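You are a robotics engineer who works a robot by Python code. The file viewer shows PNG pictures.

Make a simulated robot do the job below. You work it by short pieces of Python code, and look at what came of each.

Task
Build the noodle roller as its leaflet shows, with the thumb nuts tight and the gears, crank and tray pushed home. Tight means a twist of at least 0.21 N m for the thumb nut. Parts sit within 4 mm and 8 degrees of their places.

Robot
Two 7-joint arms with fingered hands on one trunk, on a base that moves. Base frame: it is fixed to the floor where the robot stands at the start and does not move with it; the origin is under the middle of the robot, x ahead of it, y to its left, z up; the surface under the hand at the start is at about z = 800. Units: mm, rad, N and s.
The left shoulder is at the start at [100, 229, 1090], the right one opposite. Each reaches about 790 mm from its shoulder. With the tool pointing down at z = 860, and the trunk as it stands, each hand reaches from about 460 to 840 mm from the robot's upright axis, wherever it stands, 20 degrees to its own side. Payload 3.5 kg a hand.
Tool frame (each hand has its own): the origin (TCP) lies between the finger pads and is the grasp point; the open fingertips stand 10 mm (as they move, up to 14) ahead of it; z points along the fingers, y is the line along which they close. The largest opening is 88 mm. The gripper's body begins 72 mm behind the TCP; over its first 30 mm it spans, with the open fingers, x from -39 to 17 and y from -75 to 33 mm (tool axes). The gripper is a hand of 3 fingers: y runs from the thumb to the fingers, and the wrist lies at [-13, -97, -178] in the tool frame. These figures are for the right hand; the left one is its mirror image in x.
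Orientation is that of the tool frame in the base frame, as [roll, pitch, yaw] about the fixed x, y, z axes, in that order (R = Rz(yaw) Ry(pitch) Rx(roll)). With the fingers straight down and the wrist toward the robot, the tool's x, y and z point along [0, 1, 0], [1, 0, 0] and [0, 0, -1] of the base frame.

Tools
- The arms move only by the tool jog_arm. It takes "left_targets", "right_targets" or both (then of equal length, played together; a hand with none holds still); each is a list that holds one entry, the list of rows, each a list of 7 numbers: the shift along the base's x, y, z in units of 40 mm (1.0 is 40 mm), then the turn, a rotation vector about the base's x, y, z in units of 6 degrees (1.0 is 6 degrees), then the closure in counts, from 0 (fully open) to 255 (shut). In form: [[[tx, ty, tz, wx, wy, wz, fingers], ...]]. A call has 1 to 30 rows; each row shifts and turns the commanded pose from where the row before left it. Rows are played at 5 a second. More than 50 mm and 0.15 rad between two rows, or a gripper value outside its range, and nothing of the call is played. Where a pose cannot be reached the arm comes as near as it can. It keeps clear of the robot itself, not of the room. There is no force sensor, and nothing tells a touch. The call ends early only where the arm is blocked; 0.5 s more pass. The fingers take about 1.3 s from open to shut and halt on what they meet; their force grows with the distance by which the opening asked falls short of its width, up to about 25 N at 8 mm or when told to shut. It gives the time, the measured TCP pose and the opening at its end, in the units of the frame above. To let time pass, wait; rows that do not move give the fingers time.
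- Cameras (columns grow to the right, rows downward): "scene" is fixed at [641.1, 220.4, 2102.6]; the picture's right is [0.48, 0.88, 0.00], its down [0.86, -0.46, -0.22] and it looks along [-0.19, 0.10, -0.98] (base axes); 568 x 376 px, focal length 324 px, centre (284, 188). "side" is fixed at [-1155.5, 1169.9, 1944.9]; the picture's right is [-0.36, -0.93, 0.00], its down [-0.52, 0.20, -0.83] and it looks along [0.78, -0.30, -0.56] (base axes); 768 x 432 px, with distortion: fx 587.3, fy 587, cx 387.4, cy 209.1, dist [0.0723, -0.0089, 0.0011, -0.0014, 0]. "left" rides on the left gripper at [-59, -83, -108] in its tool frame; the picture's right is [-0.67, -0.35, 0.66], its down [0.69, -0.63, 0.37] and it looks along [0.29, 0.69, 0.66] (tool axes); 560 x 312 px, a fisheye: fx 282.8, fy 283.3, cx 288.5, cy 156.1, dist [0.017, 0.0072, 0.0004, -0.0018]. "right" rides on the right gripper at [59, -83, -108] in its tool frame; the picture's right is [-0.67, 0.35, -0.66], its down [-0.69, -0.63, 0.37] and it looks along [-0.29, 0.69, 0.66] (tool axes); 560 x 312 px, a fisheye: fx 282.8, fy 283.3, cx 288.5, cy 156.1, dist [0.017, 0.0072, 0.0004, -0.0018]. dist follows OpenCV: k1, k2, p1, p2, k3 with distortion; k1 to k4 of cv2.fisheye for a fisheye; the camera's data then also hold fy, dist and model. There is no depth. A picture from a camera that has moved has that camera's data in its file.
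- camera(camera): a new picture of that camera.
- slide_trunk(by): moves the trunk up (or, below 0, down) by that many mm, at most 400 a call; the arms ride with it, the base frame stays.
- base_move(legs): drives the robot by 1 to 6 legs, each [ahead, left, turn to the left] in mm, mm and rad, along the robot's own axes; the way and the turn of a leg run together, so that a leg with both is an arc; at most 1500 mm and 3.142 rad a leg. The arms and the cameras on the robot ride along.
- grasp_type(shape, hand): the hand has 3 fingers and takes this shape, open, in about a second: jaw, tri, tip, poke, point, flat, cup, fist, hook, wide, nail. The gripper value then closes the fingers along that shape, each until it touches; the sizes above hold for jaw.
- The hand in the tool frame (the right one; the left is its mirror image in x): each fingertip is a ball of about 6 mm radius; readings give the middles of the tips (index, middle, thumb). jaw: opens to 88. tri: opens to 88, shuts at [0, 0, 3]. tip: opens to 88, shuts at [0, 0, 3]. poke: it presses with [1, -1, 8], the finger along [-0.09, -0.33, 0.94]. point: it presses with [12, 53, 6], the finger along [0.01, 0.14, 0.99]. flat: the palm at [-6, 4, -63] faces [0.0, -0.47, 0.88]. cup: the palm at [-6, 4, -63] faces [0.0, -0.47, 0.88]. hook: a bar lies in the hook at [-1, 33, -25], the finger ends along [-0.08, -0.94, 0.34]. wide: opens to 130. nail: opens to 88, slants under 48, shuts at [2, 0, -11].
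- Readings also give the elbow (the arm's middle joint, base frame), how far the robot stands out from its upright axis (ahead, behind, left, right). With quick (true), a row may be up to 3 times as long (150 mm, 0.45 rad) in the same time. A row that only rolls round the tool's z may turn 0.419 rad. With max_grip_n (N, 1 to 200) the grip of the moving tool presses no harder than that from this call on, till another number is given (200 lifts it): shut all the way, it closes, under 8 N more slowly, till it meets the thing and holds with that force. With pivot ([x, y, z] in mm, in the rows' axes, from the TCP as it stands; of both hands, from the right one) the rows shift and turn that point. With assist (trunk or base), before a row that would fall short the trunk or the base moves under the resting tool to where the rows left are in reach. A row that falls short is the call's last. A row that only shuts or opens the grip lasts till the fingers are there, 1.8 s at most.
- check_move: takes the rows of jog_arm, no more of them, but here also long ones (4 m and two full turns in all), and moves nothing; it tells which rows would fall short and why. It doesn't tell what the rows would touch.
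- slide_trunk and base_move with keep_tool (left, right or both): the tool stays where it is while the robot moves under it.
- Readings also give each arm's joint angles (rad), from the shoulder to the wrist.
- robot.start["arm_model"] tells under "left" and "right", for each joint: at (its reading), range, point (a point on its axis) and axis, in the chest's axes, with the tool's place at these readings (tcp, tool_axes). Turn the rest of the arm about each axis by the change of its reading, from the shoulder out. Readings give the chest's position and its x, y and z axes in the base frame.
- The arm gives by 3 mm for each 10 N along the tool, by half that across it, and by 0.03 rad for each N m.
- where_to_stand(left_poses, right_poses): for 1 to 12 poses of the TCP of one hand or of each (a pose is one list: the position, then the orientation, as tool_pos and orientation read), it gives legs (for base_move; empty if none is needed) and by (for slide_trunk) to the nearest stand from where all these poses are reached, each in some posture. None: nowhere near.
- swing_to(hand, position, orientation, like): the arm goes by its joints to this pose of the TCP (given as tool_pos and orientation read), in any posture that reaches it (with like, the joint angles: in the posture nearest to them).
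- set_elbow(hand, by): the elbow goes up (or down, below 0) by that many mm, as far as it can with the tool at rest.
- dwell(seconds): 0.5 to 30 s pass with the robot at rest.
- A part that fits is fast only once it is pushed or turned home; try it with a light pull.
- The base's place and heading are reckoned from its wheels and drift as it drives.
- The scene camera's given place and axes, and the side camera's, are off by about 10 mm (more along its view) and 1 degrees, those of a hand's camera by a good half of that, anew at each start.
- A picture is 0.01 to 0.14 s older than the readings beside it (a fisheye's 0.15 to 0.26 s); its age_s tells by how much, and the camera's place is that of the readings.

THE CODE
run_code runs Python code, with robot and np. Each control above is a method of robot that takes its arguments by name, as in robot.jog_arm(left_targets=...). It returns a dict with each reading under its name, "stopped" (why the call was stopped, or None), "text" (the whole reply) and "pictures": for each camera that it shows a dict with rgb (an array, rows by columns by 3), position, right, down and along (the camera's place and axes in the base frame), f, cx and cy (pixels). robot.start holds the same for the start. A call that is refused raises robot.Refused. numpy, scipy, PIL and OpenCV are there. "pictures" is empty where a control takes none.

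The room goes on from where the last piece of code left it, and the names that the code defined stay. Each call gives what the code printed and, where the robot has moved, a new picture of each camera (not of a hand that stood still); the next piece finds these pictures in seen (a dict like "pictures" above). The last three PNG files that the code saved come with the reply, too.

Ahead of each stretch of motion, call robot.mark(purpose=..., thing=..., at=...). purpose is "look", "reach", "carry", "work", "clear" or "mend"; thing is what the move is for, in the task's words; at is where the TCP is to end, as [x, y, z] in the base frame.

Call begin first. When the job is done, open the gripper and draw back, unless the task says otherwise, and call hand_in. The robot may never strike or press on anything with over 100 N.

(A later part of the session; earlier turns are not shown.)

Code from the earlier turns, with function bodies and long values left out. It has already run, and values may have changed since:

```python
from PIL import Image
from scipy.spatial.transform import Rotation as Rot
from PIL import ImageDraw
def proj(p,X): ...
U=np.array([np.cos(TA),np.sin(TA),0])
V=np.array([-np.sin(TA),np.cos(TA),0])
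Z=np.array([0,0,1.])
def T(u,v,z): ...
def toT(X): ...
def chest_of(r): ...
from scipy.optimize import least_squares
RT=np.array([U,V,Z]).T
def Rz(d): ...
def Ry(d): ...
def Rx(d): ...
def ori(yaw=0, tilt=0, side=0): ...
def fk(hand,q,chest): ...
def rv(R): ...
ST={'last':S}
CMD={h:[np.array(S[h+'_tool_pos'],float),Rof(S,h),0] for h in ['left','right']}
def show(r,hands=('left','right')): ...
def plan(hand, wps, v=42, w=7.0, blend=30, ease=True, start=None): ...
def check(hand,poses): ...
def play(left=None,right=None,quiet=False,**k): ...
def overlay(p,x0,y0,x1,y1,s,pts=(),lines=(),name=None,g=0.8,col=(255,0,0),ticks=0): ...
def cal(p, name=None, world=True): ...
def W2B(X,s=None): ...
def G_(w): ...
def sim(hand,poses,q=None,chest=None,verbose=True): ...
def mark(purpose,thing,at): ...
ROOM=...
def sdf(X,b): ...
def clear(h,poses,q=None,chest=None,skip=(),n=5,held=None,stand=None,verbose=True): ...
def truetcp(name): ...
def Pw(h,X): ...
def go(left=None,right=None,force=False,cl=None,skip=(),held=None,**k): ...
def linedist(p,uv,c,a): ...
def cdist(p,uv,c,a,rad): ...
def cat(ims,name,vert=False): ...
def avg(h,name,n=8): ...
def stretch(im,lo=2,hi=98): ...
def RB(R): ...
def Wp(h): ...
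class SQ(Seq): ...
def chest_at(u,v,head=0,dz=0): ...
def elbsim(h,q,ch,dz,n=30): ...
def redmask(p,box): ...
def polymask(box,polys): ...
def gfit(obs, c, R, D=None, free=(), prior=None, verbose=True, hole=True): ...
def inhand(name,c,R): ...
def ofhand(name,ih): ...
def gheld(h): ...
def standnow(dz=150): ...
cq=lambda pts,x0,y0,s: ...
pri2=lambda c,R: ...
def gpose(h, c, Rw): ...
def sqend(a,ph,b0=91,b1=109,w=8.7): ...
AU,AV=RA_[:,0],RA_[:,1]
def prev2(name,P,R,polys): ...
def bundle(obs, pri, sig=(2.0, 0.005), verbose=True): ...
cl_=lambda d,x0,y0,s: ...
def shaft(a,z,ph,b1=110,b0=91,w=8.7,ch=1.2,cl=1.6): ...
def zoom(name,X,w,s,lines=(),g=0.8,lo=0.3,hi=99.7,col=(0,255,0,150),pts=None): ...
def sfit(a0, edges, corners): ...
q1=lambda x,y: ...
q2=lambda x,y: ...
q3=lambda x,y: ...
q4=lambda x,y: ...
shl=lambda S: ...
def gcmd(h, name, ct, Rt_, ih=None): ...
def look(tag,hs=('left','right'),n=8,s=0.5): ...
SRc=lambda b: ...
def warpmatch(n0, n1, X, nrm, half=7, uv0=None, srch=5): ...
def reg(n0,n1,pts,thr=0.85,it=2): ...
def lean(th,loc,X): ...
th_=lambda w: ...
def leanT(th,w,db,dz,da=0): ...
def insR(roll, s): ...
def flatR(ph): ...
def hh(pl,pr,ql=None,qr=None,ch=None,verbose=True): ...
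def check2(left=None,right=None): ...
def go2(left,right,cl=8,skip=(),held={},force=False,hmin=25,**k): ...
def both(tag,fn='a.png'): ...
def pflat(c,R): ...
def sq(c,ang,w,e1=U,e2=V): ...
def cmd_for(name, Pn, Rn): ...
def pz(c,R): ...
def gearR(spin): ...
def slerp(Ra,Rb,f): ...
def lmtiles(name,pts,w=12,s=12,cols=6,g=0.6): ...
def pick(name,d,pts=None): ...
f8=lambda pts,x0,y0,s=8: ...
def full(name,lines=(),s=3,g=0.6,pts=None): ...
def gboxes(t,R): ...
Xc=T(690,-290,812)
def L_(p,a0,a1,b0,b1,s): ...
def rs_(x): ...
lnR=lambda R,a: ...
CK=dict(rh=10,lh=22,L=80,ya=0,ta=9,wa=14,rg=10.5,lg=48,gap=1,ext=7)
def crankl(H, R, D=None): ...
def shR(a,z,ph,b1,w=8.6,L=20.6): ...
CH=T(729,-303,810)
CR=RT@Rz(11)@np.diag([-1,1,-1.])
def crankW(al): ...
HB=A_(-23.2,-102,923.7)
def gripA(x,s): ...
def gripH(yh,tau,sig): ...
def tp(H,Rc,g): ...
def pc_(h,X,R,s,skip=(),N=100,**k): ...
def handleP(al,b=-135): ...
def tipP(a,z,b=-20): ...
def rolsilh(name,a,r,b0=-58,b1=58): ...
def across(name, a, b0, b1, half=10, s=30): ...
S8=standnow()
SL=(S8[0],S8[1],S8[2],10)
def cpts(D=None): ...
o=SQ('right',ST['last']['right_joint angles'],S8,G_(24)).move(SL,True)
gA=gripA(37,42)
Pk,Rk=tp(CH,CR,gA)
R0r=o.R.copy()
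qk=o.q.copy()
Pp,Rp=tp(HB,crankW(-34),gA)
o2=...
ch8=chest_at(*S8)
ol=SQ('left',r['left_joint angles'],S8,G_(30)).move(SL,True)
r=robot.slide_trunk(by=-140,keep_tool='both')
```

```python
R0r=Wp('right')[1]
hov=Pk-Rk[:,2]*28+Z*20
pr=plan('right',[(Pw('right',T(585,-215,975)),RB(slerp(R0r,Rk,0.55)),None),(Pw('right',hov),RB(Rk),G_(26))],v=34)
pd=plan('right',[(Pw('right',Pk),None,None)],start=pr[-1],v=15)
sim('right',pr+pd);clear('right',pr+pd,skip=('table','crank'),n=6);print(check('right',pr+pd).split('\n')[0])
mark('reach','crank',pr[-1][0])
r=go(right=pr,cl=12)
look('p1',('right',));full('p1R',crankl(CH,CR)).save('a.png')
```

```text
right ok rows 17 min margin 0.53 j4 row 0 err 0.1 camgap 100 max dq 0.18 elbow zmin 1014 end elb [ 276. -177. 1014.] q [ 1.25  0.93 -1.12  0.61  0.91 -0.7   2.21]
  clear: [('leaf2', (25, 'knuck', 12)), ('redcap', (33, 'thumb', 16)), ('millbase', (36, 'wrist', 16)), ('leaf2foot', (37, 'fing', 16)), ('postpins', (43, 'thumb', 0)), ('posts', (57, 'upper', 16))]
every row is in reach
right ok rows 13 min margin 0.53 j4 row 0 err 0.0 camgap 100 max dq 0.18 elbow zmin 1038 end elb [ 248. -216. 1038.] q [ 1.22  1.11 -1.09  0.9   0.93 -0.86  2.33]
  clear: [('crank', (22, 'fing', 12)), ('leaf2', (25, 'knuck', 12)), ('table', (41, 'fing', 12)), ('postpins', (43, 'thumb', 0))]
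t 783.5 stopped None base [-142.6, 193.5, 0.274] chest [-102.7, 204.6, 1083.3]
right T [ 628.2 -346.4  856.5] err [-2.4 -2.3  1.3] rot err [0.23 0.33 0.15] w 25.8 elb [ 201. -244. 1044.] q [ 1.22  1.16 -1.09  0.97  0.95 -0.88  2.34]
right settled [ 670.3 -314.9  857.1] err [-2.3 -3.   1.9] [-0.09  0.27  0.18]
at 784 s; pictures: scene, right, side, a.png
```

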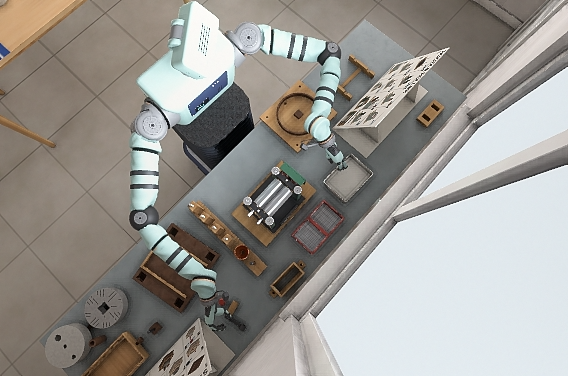

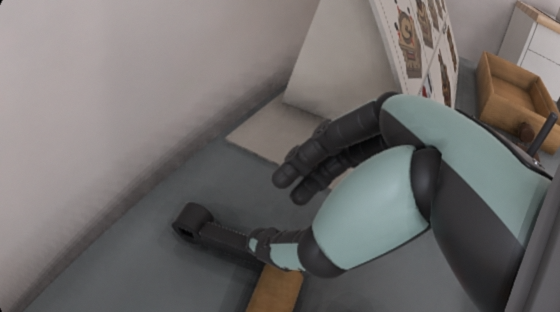

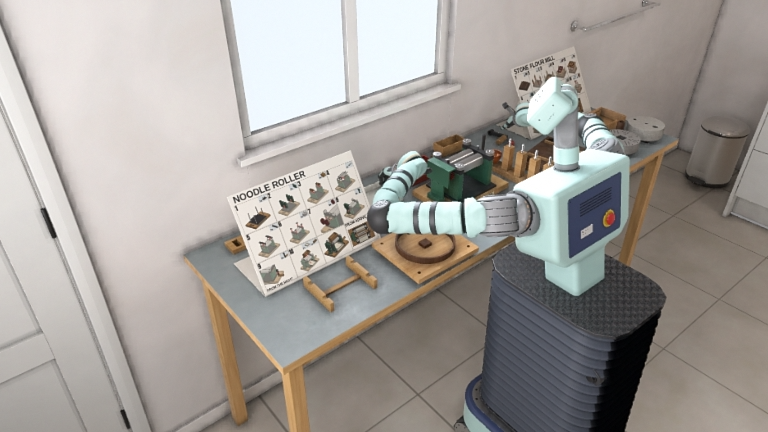

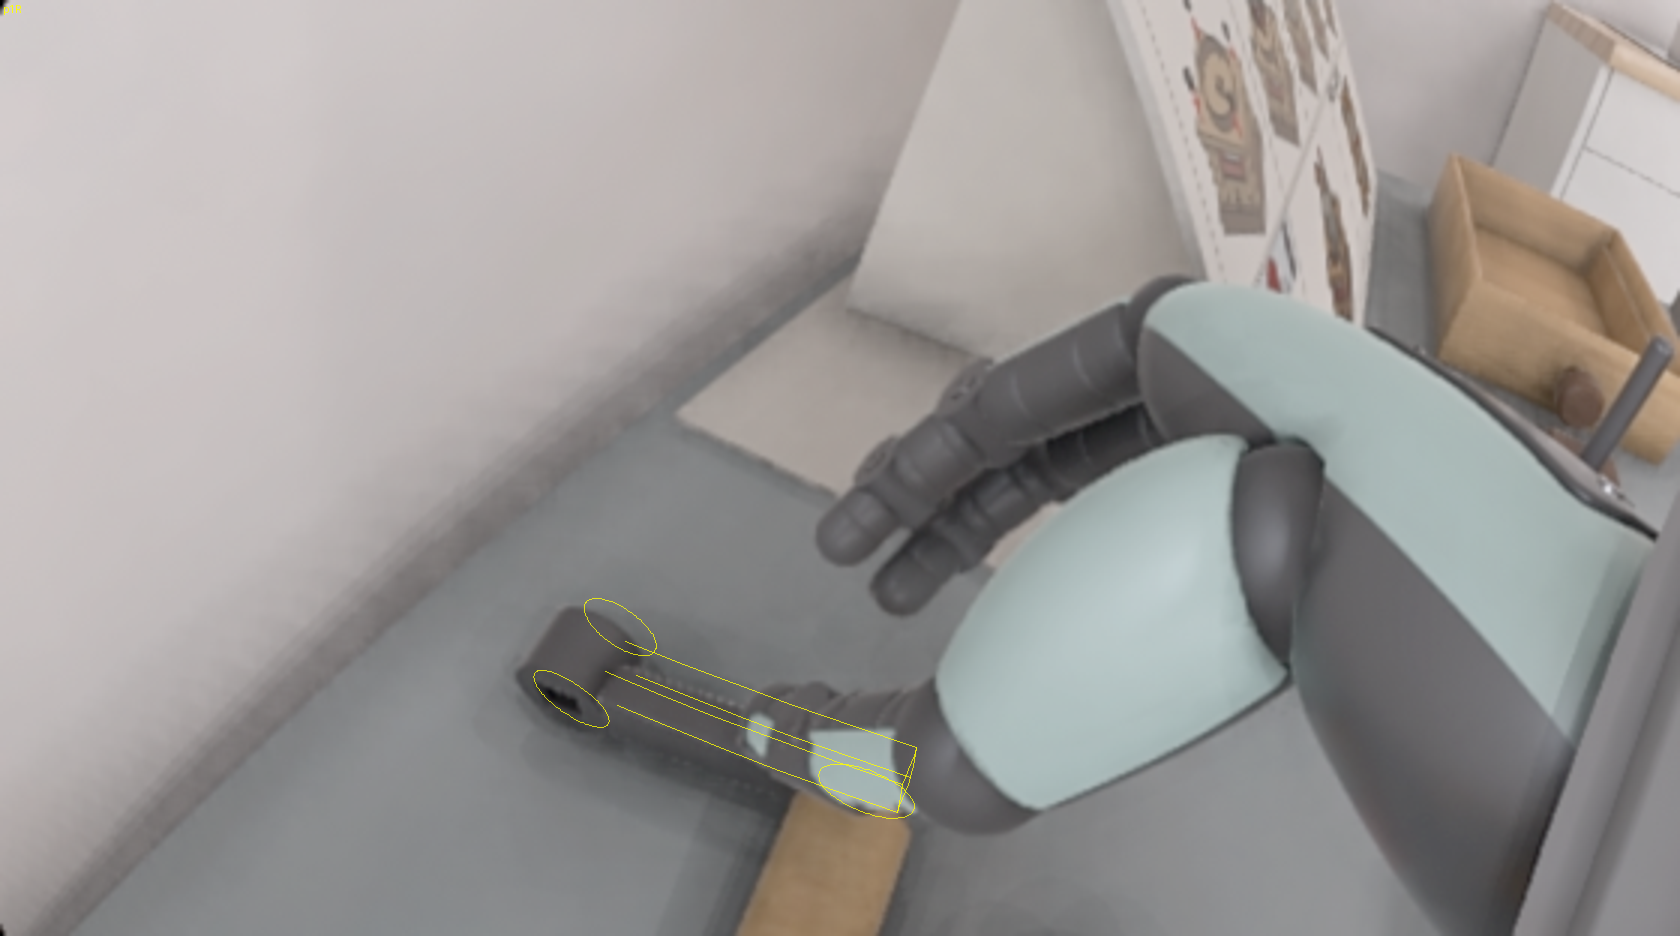

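```python
avg('right','p1R',16)
def zm(name,x0,y0,x1,y1,s,g=0.6,lines=(),lo=0.3,hi=99.7):
    p=cal(name);im=stretch(overlay(p,x0,y0,x1,y1,s,g=g),lo,hi);d=ImageDraw.Draw(im,'RGBA');d.text((3,3),'%s %d %d x%d'%(name,x0,y0,s),fill=(255,255,0))
    for Lx in lines:
        Lx=np.array(Lx,float);dense=np.concatenate([np.linspace(Lx[i],Lx[i+1],4) for i in range(len(Lx)-1)]);d.line([tuple(a) for a in (proj(p,dense)-[x0,y0]+.5)*s-.5],fill=(0,255,0,170))
    return im
zm('p1R',160,190,320,312,10,hi=90).save('a.png')
a=cal('p1R')['rgb'][190:260,160:260].astype(float).mean(2);im=Image.fromarray(np.clip((a-8)/(62-8)*255,0,255).astype(np.uint8)).resize((1600,1120),Image.BICUBIC);im.save('b.png');print(a.min(),np.percentile(a,[5,25,50]))
```

```text
2.0 [28.33333333 40.         62.        ]
at 784 s; pictures: a.png, b.png
```

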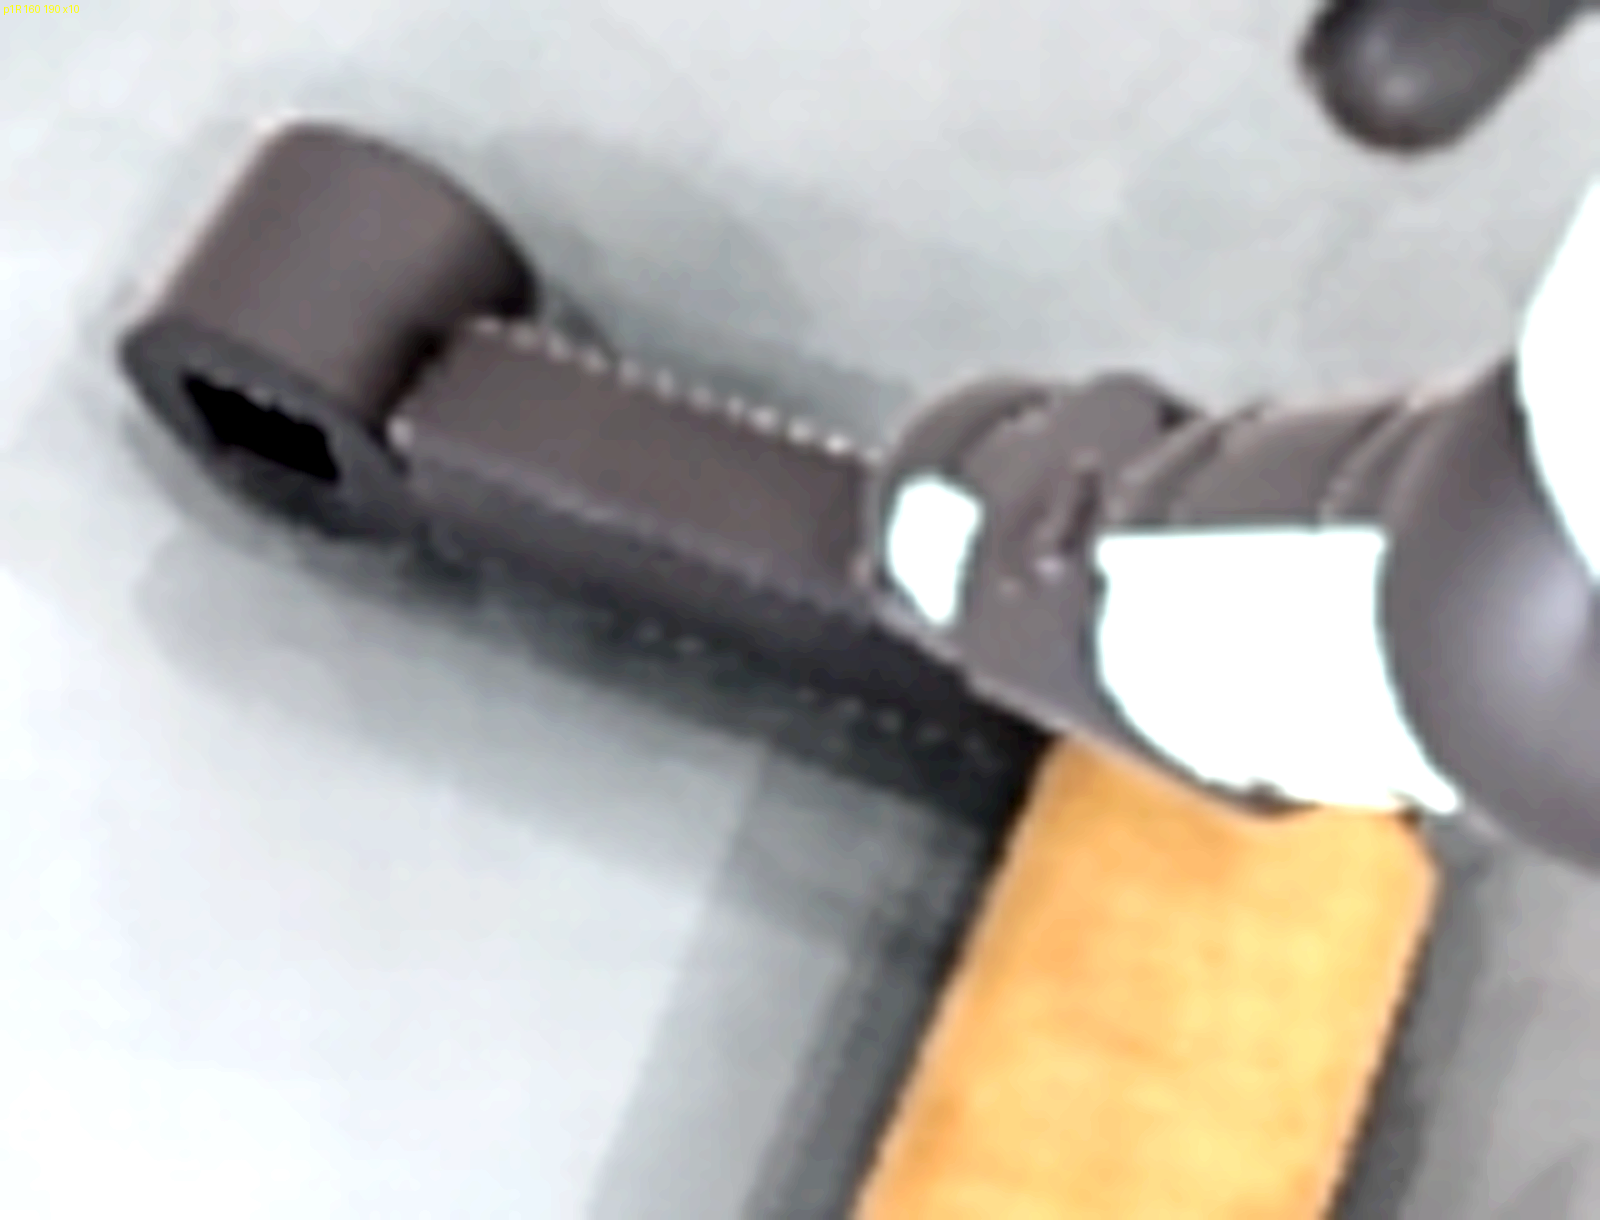

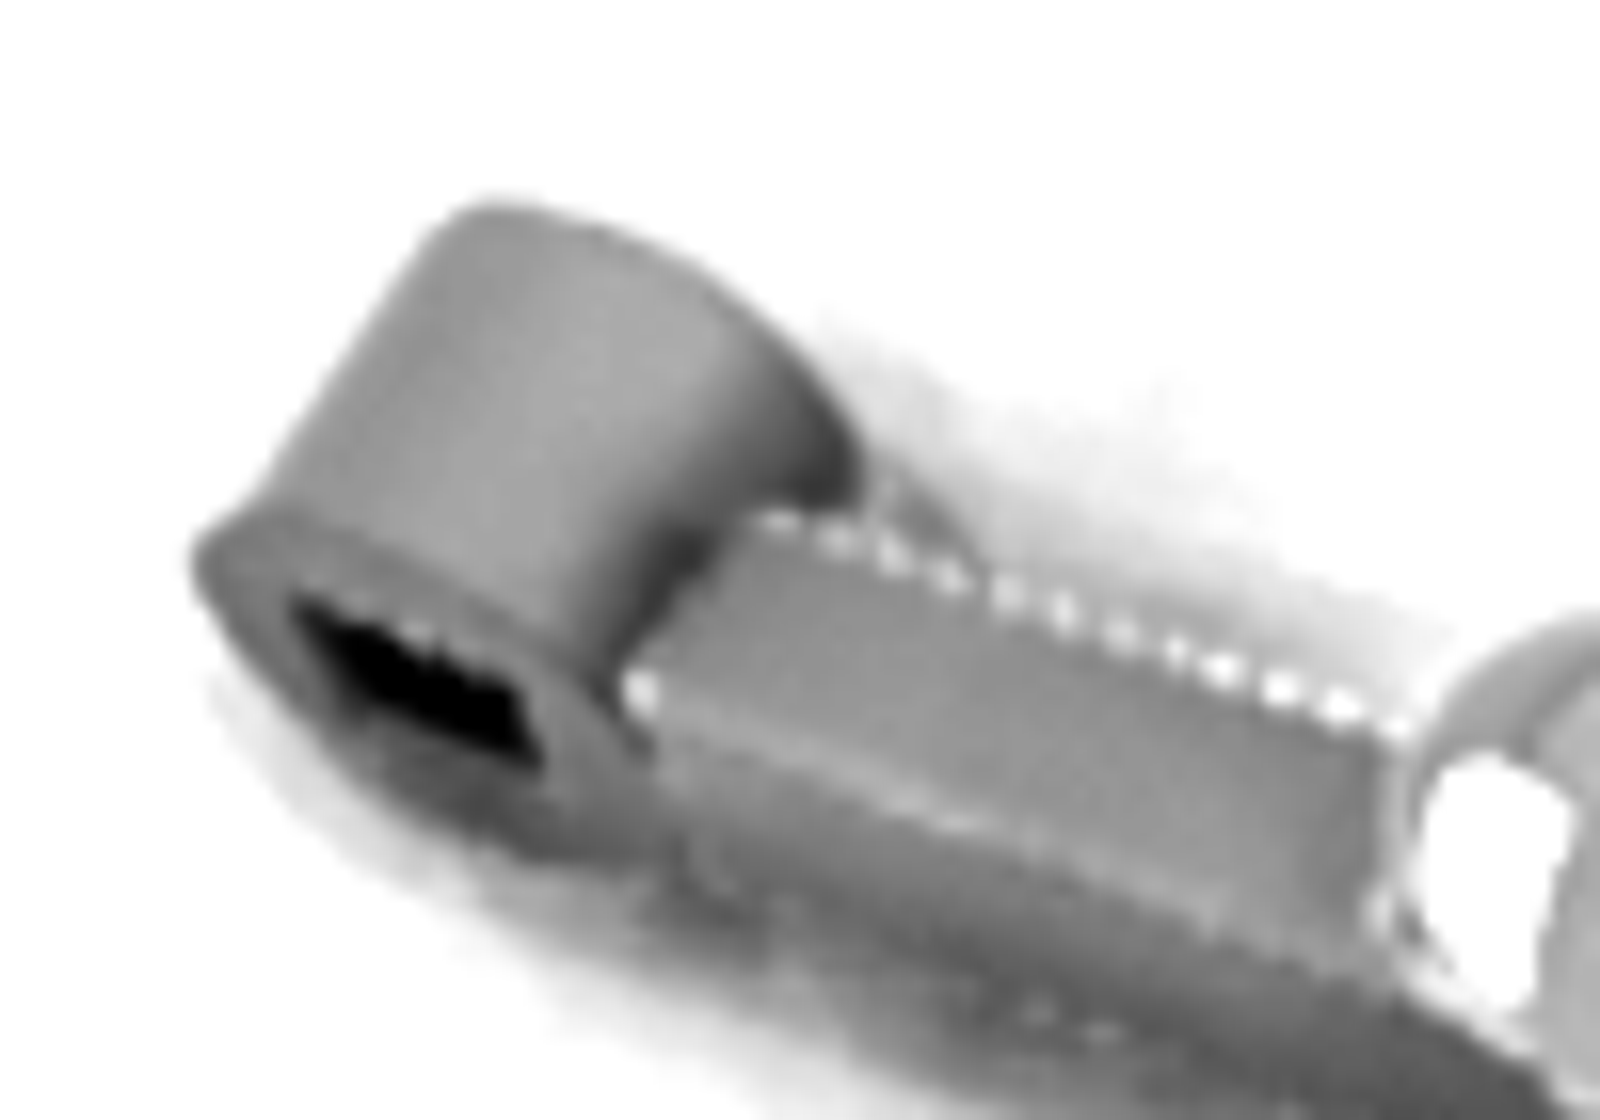

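```python
f10=lambda pts:np.array([((x+.5)/10-.5+160,(y+.5)/10-.5+190) for x,y in pts])
OBc=dict(outer=f10([(118,355),(200,330),(280,362),(350,405),(405,465),(160,425),(230,495),(330,535)]),inner=f10([(290,125),(330,124),(400,148),(460,190),(515,250),(535,295)]),
 sil=f10([(165,305),(265,145)]),sq=f10([(180,372),(325,425),(342,488),(215,445)]),ati=f10([(480,325),(650,385),(870,455)]),ato=f10([(410,448),(620,520),(850,603)]),abo=f10([(690,645),(850,705),(980,745)]),
 hl=f10([(1058,745),(955,985),(855,1220)]),hr=f10([(1440,885),(1385,1055),(1333,1220)]))
# crank frame: origin on the hub's axis at its OUTER face, x along the arm, y toward the handle, z = x cross y (down on the table)
def crankl(H,R,D=None):
    D=D or CK;f=lambda P:np.array(P)@R.T+H;cy=lambda x,y,r:[[x+r*np.cos(t),y,r*np.sin(t)] for t in np.linspace(0,2*np.pi,25)]
    o=[f(cy(0,y,D['rh'])) for y in(0,-D['lh'])]+[f(cy(D['L'],y,D['rg'])) for y in(0.5,D['lg'])]
    b=lambda x:[[x,y,j*D['wa']/2] for y,j in((0,1),(0,-1),(-D['ta'],-1),(-D['ta'],1),(0,1))]
    A,B=b(D['rh']*0.8),b(D['L']+D['ext']);o+=[f(B)]+[f([A[i],B[i]]) for i in range(4)]
    return o+[f([[i*D['hole']/2,0,j*D['hole']/2] for i,j in((1,1),(1,-1),(-1,-1),(-1,1),(1,1))])]
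def cres(p,H,R,D,O):
    o=[];ex,ey,ez=R.T;px=lambda X:np.linalg.norm(X-p['position'])/p['f']
    if 'outer' in O: o+=list(cdist(p,O['outer'],H,ey,D['rh'])/0.5)
    if 'inner' in O: o+=list(cdist(p,O['inner'],H-ey*D['lh'],ey,D['rh'])/0.5)
    if 'sil' in O: o+=list((np.abs(linedist(p,O['sil'],H,ey))-D['rh'])/px(H)/0.4)
    if 'sq' in O: o+=list(((proj(p,np.array([H+(ex*i+ez*j)*D['hole']/2 for i,j in O.get('sqi',((-1,-1),(1,-1),(1,1),(-1,1)))]))-O['sq'])/0.7).ravel())
    for k,y,j in(('ati',-D['ta'],-1),('ato',0,-1),('abo',0,1)):
        if k in O: o+=list(np.abs(linedist(p,O[k],H+ey*y+ez*j*(D['wa']/2-0.15),ex))/px(H)/0.5)
    for k in('hl','hr'):
        if k in O: o+=list((np.abs(linedist(p,O[k],H+ex*D['L'],ey))-D['rg'])/px(H+ex*D['L'])/0.4)
    return np.array(o)
ks=['rh','lh','ta','wa','L','rg','hole'];CK.update(rh=10,lh=18,ta=9,wa=14,L=66,rg=11,hole=10)
def unc(x):
    D=dict(CK);D.update({k:CK[k]+v for k,v in zip(ks,x[4:])});pitch=np.degrees(np.arcsin((D['rg']-D['rh'])/D['L']))
    return T(727+x[0],-293+x[1],800+D['rh']),RT@Rz(11+x[2])@Ry(pitch)@Rx(x[3])@np.diag([-1,1,-1.]),D
s=least_squares(lambda x:np.r_[cres(cal('p1R'),*unc(x),OBc),x[3]/0.7],np.zeros(4+len(ks)),loss='soft_l1');H1,R1,D1=unc(s.x)
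print(toT(H1).round(1),11+s.x[2],s.x[3],{k:round(D1[k],2) for k in ks},np.abs(s.fun).max().round(1),s.fun.std().round(2),np.sqrt(np.diag(np.linalg.inv(s.jac.T@s.jac))).round(2))
zm('p1R',160,190,320,312,10,hi=90,lines=crankl(H1,R1,D1)).save('a.png')
cat([zoom(n,Xc,w,s_,g=0.5,lines=crankl(H1,R1,D1)) for n,w,s_ in(('m1R',40,7),('n3_R',40,7),('b4c',70,4))],'b.png')
```

```text
[ 727.9 -290.   811.4] 13.571409189894904 1.5409274292188206 {'rh': np.float64(11.39), 'lh': np.float64(18.05), 'ta': np.float64(9.98), 'wa': np.float64(14.12), 'L': np.float64(69.2), 'rg': np.float64(12.18), 'hole': np.float64(9.98)} 3.1 0.91 [0.36 0.15 0.28 0.95 0.25 0.38 0.36 0.86 0.4  0.1  0.66]
at 784 s; pictures: a.png, b.png
```

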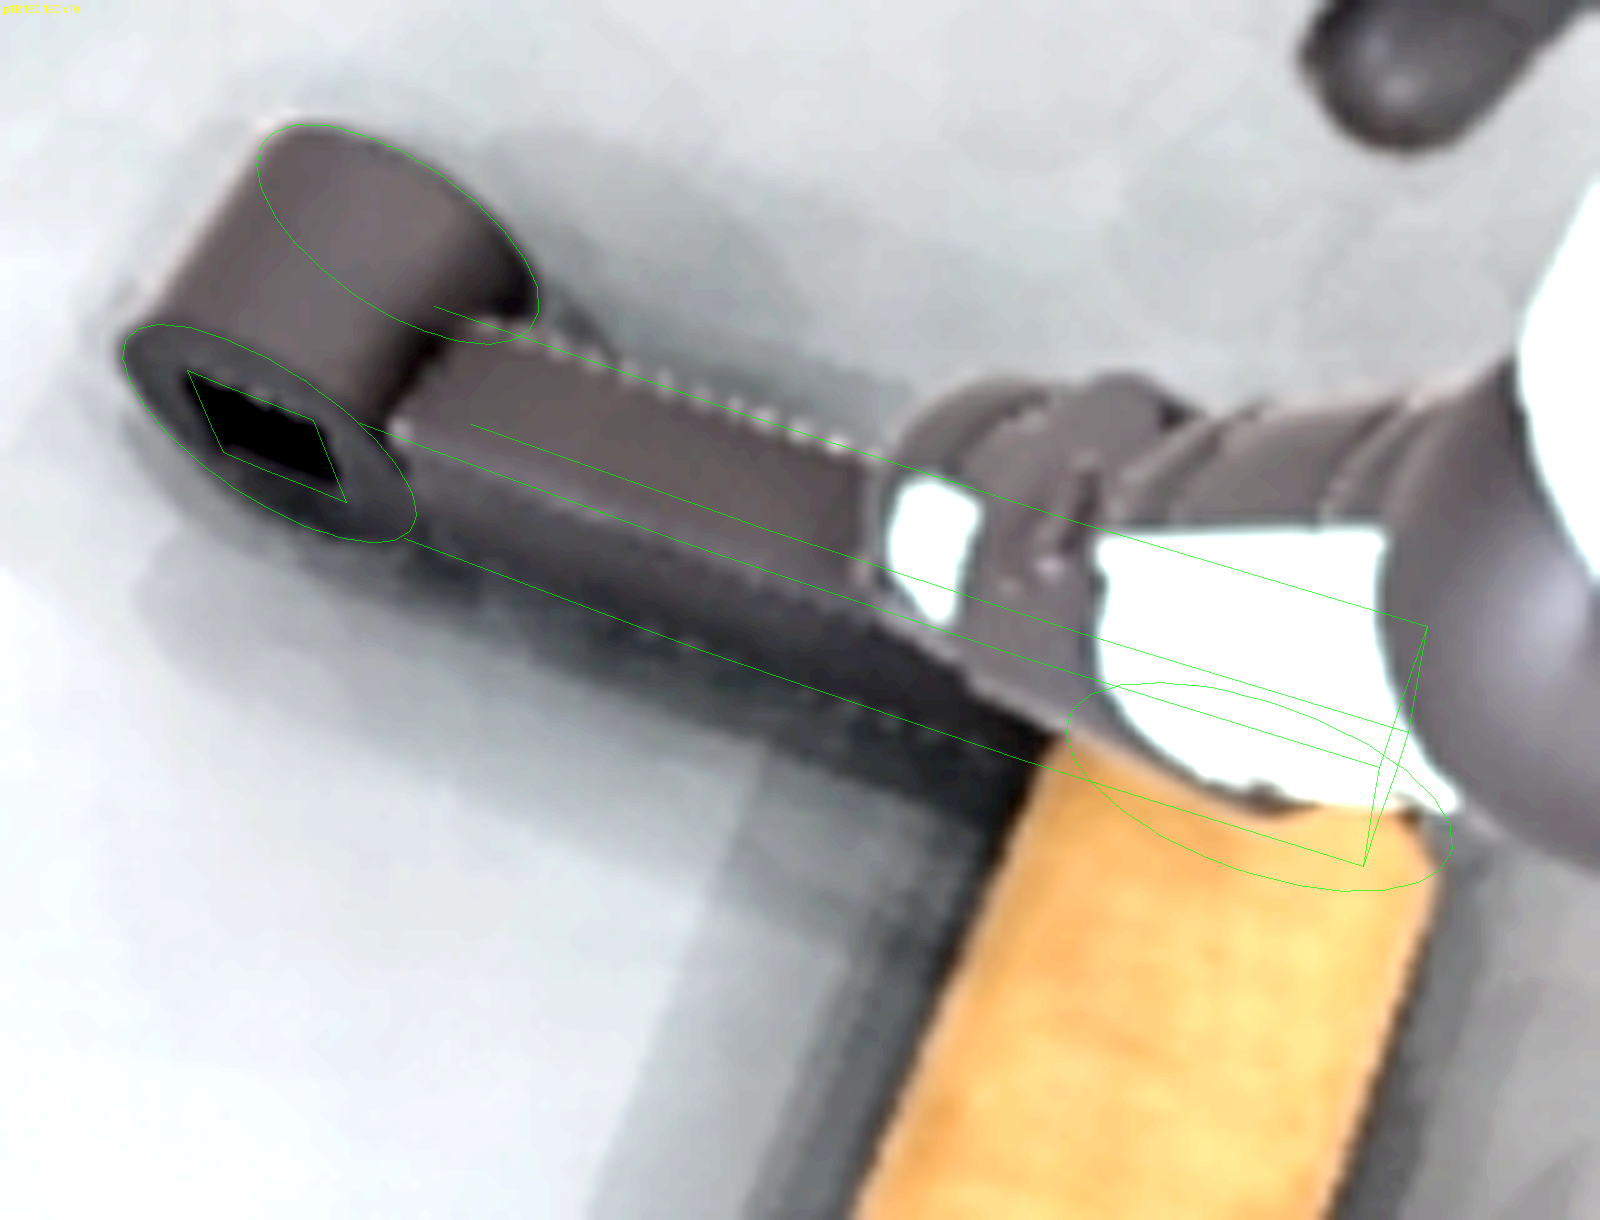

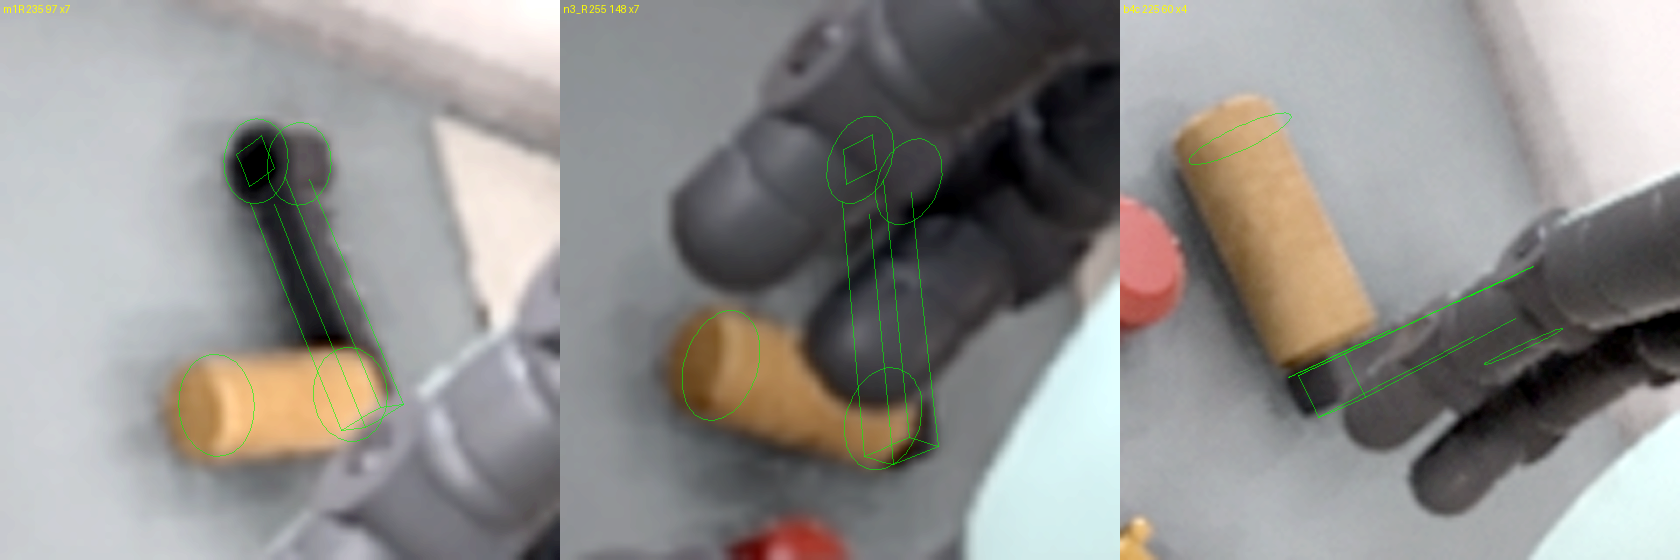

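```python
CK.update(D1);CK.update(lg=56);CH,CR=H1,RT@Rz(13.6)@Ry(0.65)@Rx(0.7)@np.diag([-1,1,-1.])
def gripA(x,s):
    z=np.array([-np.sin(np.radians(s)),0,np.cos(np.radians(s))]);y=np.array([0,-1.,0]);R=np.c_[np.cross(y,z),y,z];return np.array([x,-CK['ta']/2,0.3])-R@np.array([-1.7,-0.5,3.]),R
gA=gripA(37.5,36);Pk,Rk=tp(CH,CR,gA);print(toT(Pk).round(1),[toT(Pk+Rk@np.array(t)).round(1) for t in([5,19,3],[-9,19,3],[0,-20,2.5])])
Pc,Rc=cmd_for('p1R',Pk,Rk)
pd=plan('right',[(Pc-Rc[:,2]*10+Z*12,Rc,None),(Pc+Z*1.5,None,None)],v=15,blend=10)
mark('reach','crank',Pc)
r=go(right=pd,skip=('table','crank'),cl=10)
look('p2',('right',));Pt,Rt=truetcp('p2R');print([toT(Pt+Rt@np.array(t)).round(1) for t in ST['last']['right_fingertips']])
zm('p2R',190,140,350,280,9,hi=90,lines=crankl(CH,CR)).save('a.png')
```

```text
[ 692.4 -304.3  814.9] [array([ 702.5, -321.4,  815.1]), array([ 691.4, -324. ,  807. ]), array([ 689.1, -284.5,  813.1])]
right ok rows 5 min margin 0.47 j4 row 4 err 0.0 camgap 100 max dq 0.12 elbow zmin 1018 end elb [ 291. -163. 1018.] q [ 1.31  0.89 -1.12  0.51  1.09 -0.77  1.97]
  clear: [('leaf2', (27, 'knuck', 0)), ('postpins', (40, 'upper', 4)), ('redcap', (40, 'thumb', 4)), ('leaf2foot', (44, 'fing', 4))]
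t 785.9 stopped None base [-142.6, 193.5, 0.274] chest [-102.6, 204.8, 1083.2]
right T [ 650.7 -336.9  815.9] err [-2.4 -2.7  1.4] rot err [-0.05  0.04 -0.01] w 25.7 elb [ 249. -192. 1020.] q [ 1.3   0.93 -1.1   0.57  1.07 -0.79  2.  ]
right settled [ 692.3 -305.8  815.9] err [-2.6 -4.4  1.4] [-0.07  0.01  0.01]
[array([ 702.8, -321.3,  816.6]), array([ 693.5, -325.1,  807.7]), array([ 689. , -287.4,  814.2])]
at 786 s; pictures: scene, right, side, a.png
```

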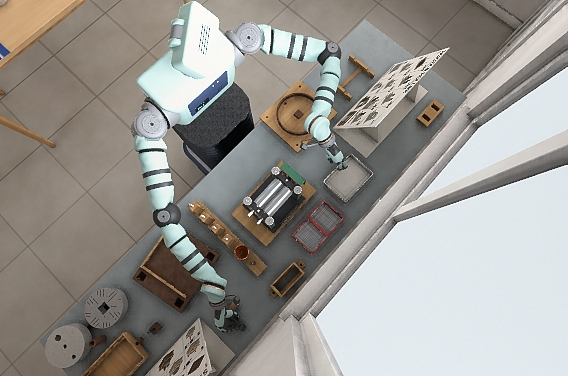

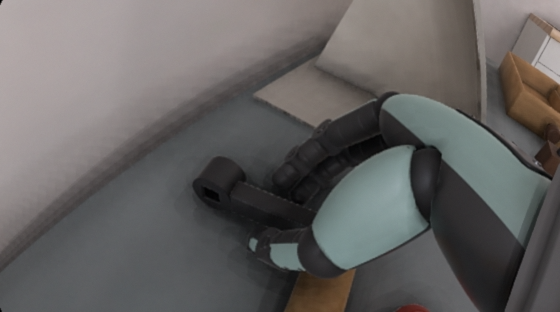

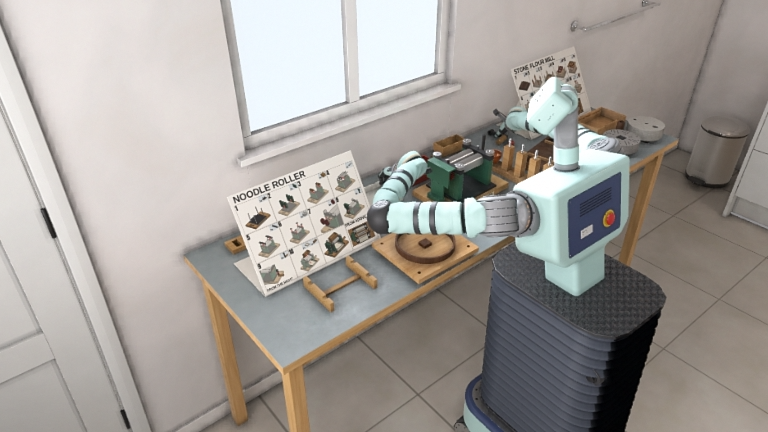

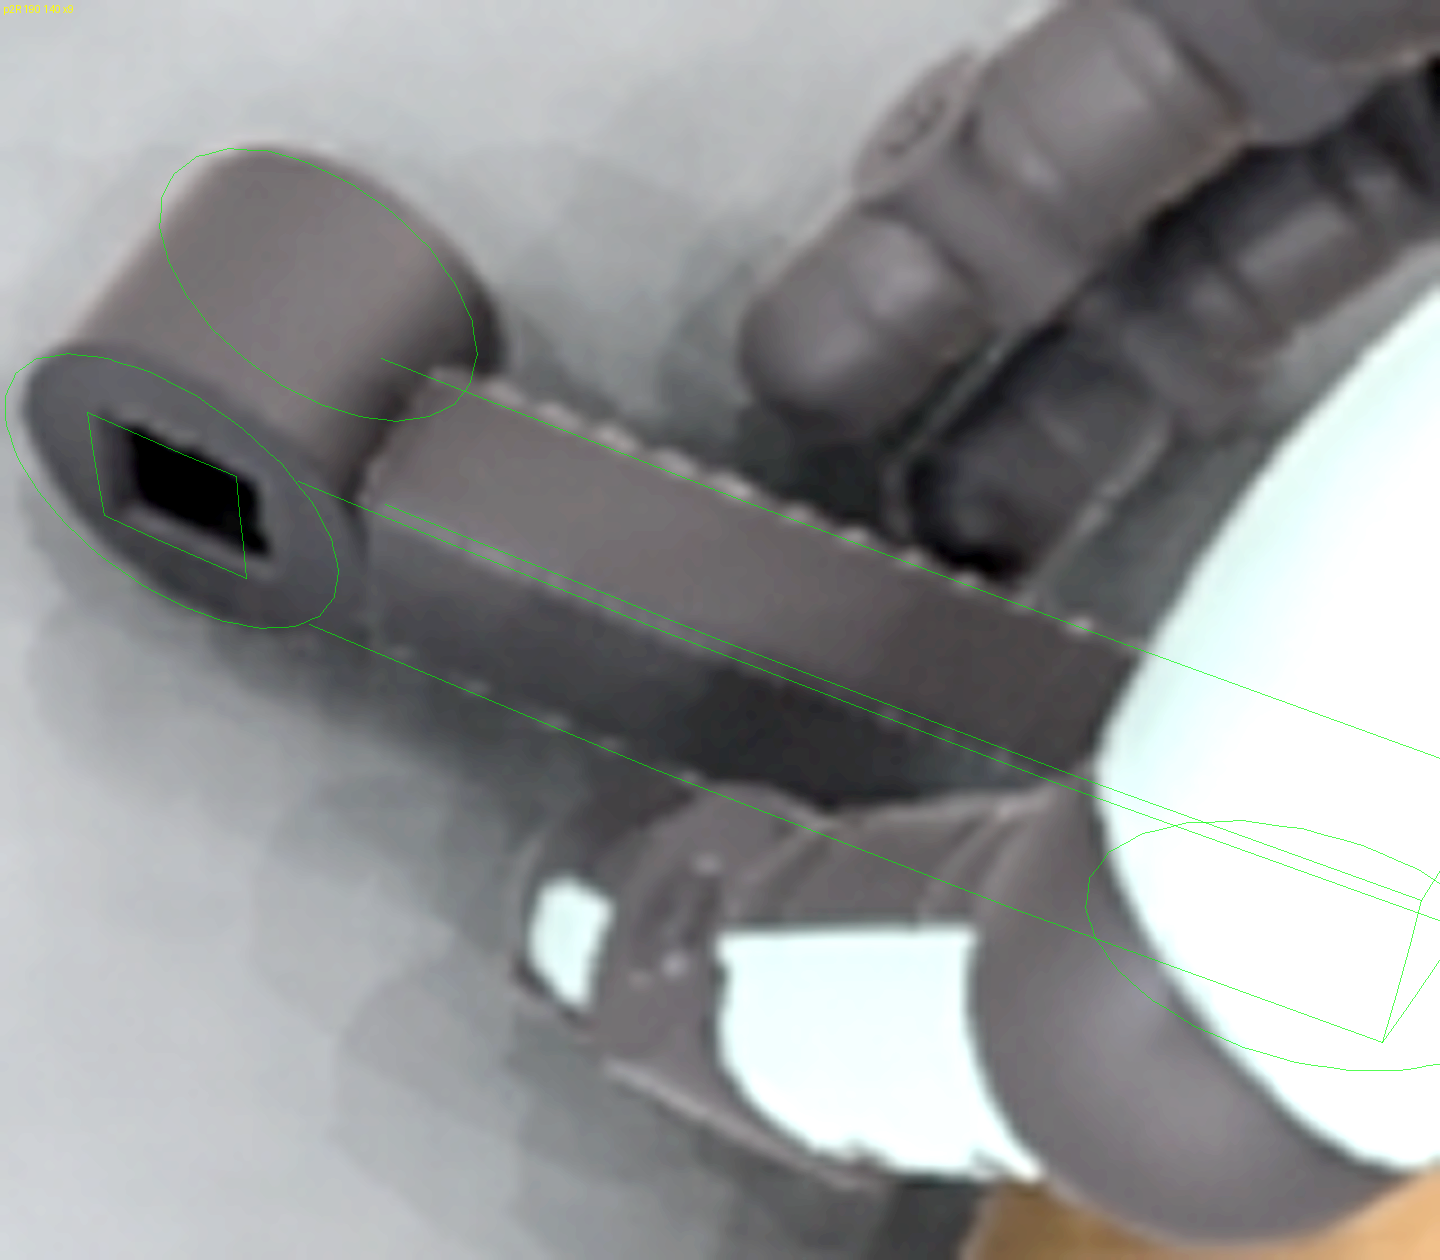

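```python
P_,R_,_=CMD['right'];Pn=P_-Z*1.3+RB(np.eye(3))@(V*0.7-U*0.5)
ps=[(Pn,R_,G_(w)) for w in (18,10,2.5,2.5)]
r=play(right=ps)
look('p3',('right',),n=16);Pt,Rt=truetcp('p3R');print(ST['last']['right_width'],ST['last']['right_fingertips'],[toT(Pt+Rt@np.array(t)).round(1) for t in ST['last']['right_fingertips']])
zm('p3R',190,140,350,280,9,hi=90).save('a.png')
```

```text
t 788.1 stopped None base [-142.6, 193.5, 0.274] chest [-102.9, 204.8, 1083.3]
right T [ 649.4 -334.8  814.9] err [-3.2 -1.3  1.7] rot err [-0.04 -0.02 -0.01] w 11.8 elb [ 245. -193. 1024.] q [ 1.29  0.94 -1.1   0.6   1.06 -0.8   2.03]
right settled [ 690.4 -302.9  815. ] err [-3.8 -2.3  1.8] [ 0.    0.04 -0.07]
11.8 [[6.5, 9.6, 3.2], [-8.8, 11.1, 3.8], [0.8, -8.2, 1.4]] [array([ 699.6, -310.6,  816.1]), array([ 688.1, -314.8,  806.7]), array([ 689.9, -294.6,  814.4])]
at 789 s; pictures: scene, right, side, a.png
```

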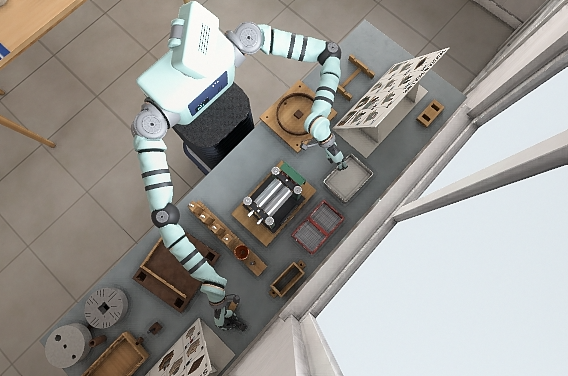

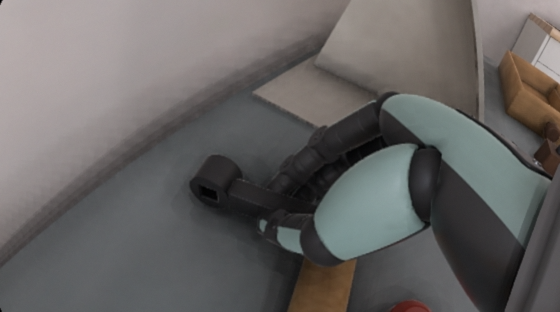

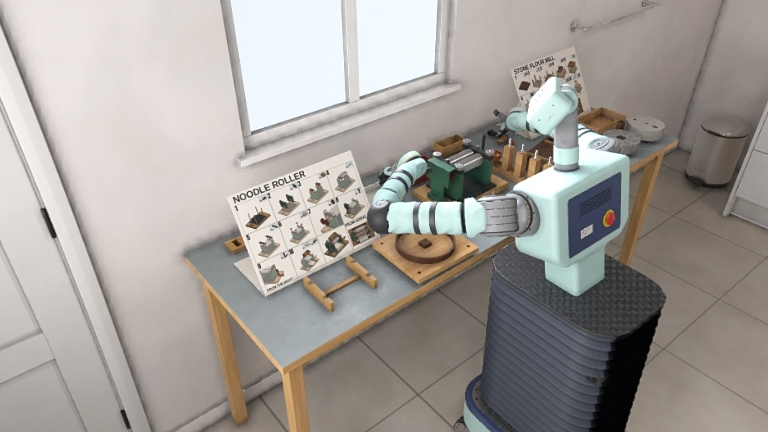

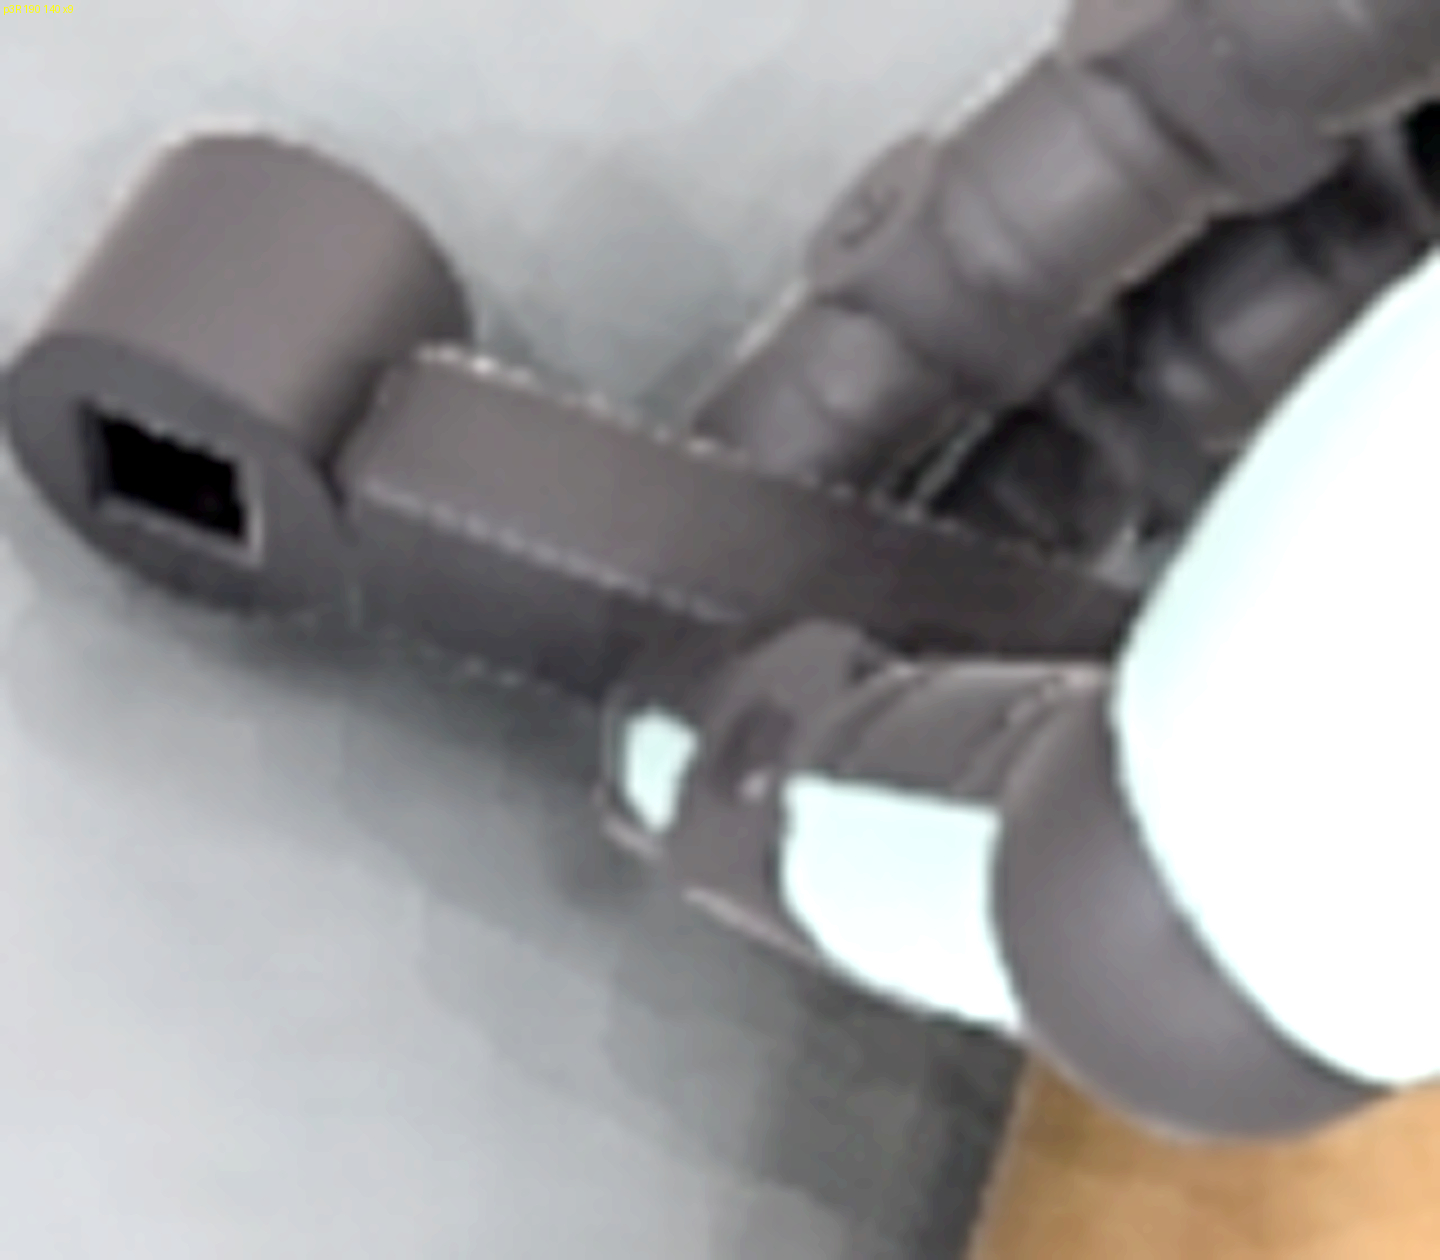

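```python
def hsil(name,rows,x0=270,x1=375):
    a=cal(name)['rgb'].astype(float);o=(a[...,0]-a[...,2])/(a[...,0]+15);L_,R_2=[],[]
    for y in rows:
        v=o[y,x0:x1];m=np.where(v>0.22)[0]
        if len(m)<8: continue
        i,j=m[0],m[-1];d=(a[y,x0:x1,0]-a[y,x0:x1,2])
        fl=lambda i,s:(lambda hi,lo:i+0.5*s+s*(np.clip((d[[i-2*s,i-s,i,i+s,i+2*s]]-lo)/(hi-lo),0,1).sum()-3))(d[i-3*s],d[min(max(i+4*s,0),len(d)-1)])
        L_.append((x0+fl(i,-1),y));R_2.append((x0+fl(j,1),y))
    return np.array(L_),np.array(R_2)
f9=lambda pts:np.array([((x+.5)/9-.5+190,(y+.5)/9-.5+140) for x,y in pts])
hl,hr=hsil('p3R',(275,285,295,305));print(hl.round(1),hr.round(1))
O3=dict(outer=f9([(2,400),(40,342),(100,335),(200,375),(290,445),(335,510),(30,480),(100,555),(200,608)]),inner=f9([(190,135),(260,135),(330,160),(410,220),(460,290),(472,330)]),sil=f9([(50,310),(150,160)]),
 sq=f9([(80,400),(255,460),(262,560),(85,505)]),ati=f9([(430,352),(600,405),(900,512),(1080,575)]),ato=f9([(370,490),(550,553),(720,612)]),abo=f9([(440,660),(520,682)]),hl=hl,hr=hr)
CK['hole']=11
def cfit(name,O,H,R,prior=None,free=()):
    def un(x):
        D=dict(CK);D.update({k:CK[k]+v for k,v in zip(free,x[6:])});return H+R@x[:3],R@Rot.from_rotvec(x[3:6]/57.3).as_matrix(),D
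    f=lambda x:np.r_[cres(cal(name),*un(x),O),prior(*un(x)[:2]) if prior else []]
    s=least_squares(f,np.zeros(6+len(free)),loss='soft_l1');H2,R2,D2=un(s.x)
    print('cfit d',s.x.round(2),'rms %.2f'%s.fun.std(),'sd',np.sqrt(np.diag(np.linalg.inv(s.jac.T@s.jac))).round(2));return H2,R2,D2
H3,R3,D3=cfit('p3R',O3,CH,CR,prior=lambda H,R:np.r_[(H[2]-811.4)/0.8,(R[2,0]-0.0115)/0.01,R[2,1]/0.01],free=('hole','rh','lh'))
CI=inhand('p3R',H3,R3);CK.update(D3);print(CI[0].round(1),CI[1].round(3))
P_,R_,g_0=CMD['right']
ps=[(P_+Z*z,R_,g_0) for z in(5,14,24)]
mark('carry','crank',Pw('right',tp(HB,crankW(-34),gA)[0]))
r=play(right=ps);look('p4',('right',),n=16);print(ST['last']['right_width'],ST['last']['right_fingertips'])
zm('p4R',180,140,370,312,8,hi=90,lines=crankl(*ofhand('p4R',CI))).save('a.png')
```

```text
[[298.9 275. ]
 [295.5 285. ]
 [292.4 295. ]
 [289.  305. ]] [[352.9 275. ]
 [350.9 285. ]
 [348.8 295. ]
 [346.7 305. ]]
cfit d [ 0.71  2.14  1.03  0.4  -0.5  -3.2   0.03  0.39 -0.36] rms 0.84 sd [0.13 0.21 0.4  0.52 0.44 0.28 0.47 0.17 0.29]
[28.8 -6.  26.4] [[-0.81  -0.053 -0.584]
 [ 0.06  -0.998  0.007]
 [-0.583 -0.029  0.812]]
t 789.7 stopped None base [-142.6, 193.5, 0.274] chest [-102.3, 204.8, 1083.2]
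right T [ 649.1 -336.4  839.1] err [-3.5 -2.9  1.9] rot err [ 0.01 -0.01  0.02] w 9.9 elb [ 237. -205. 1032.] q [ 1.3   1.   -1.08  0.69  1.08 -0.88  2.06]
right settled [ 690.9 -302.6  839.5] err [-3.4 -2.   2.3] [ 0.02 -0.03 -0.03]
9.4 [[5.1, 7.2, 3.4], [-9.7, 10.6, 3.2], [-0.1, -9.8, 2.4]]
at 790 s; pictures: scene, right, side, a.png
```

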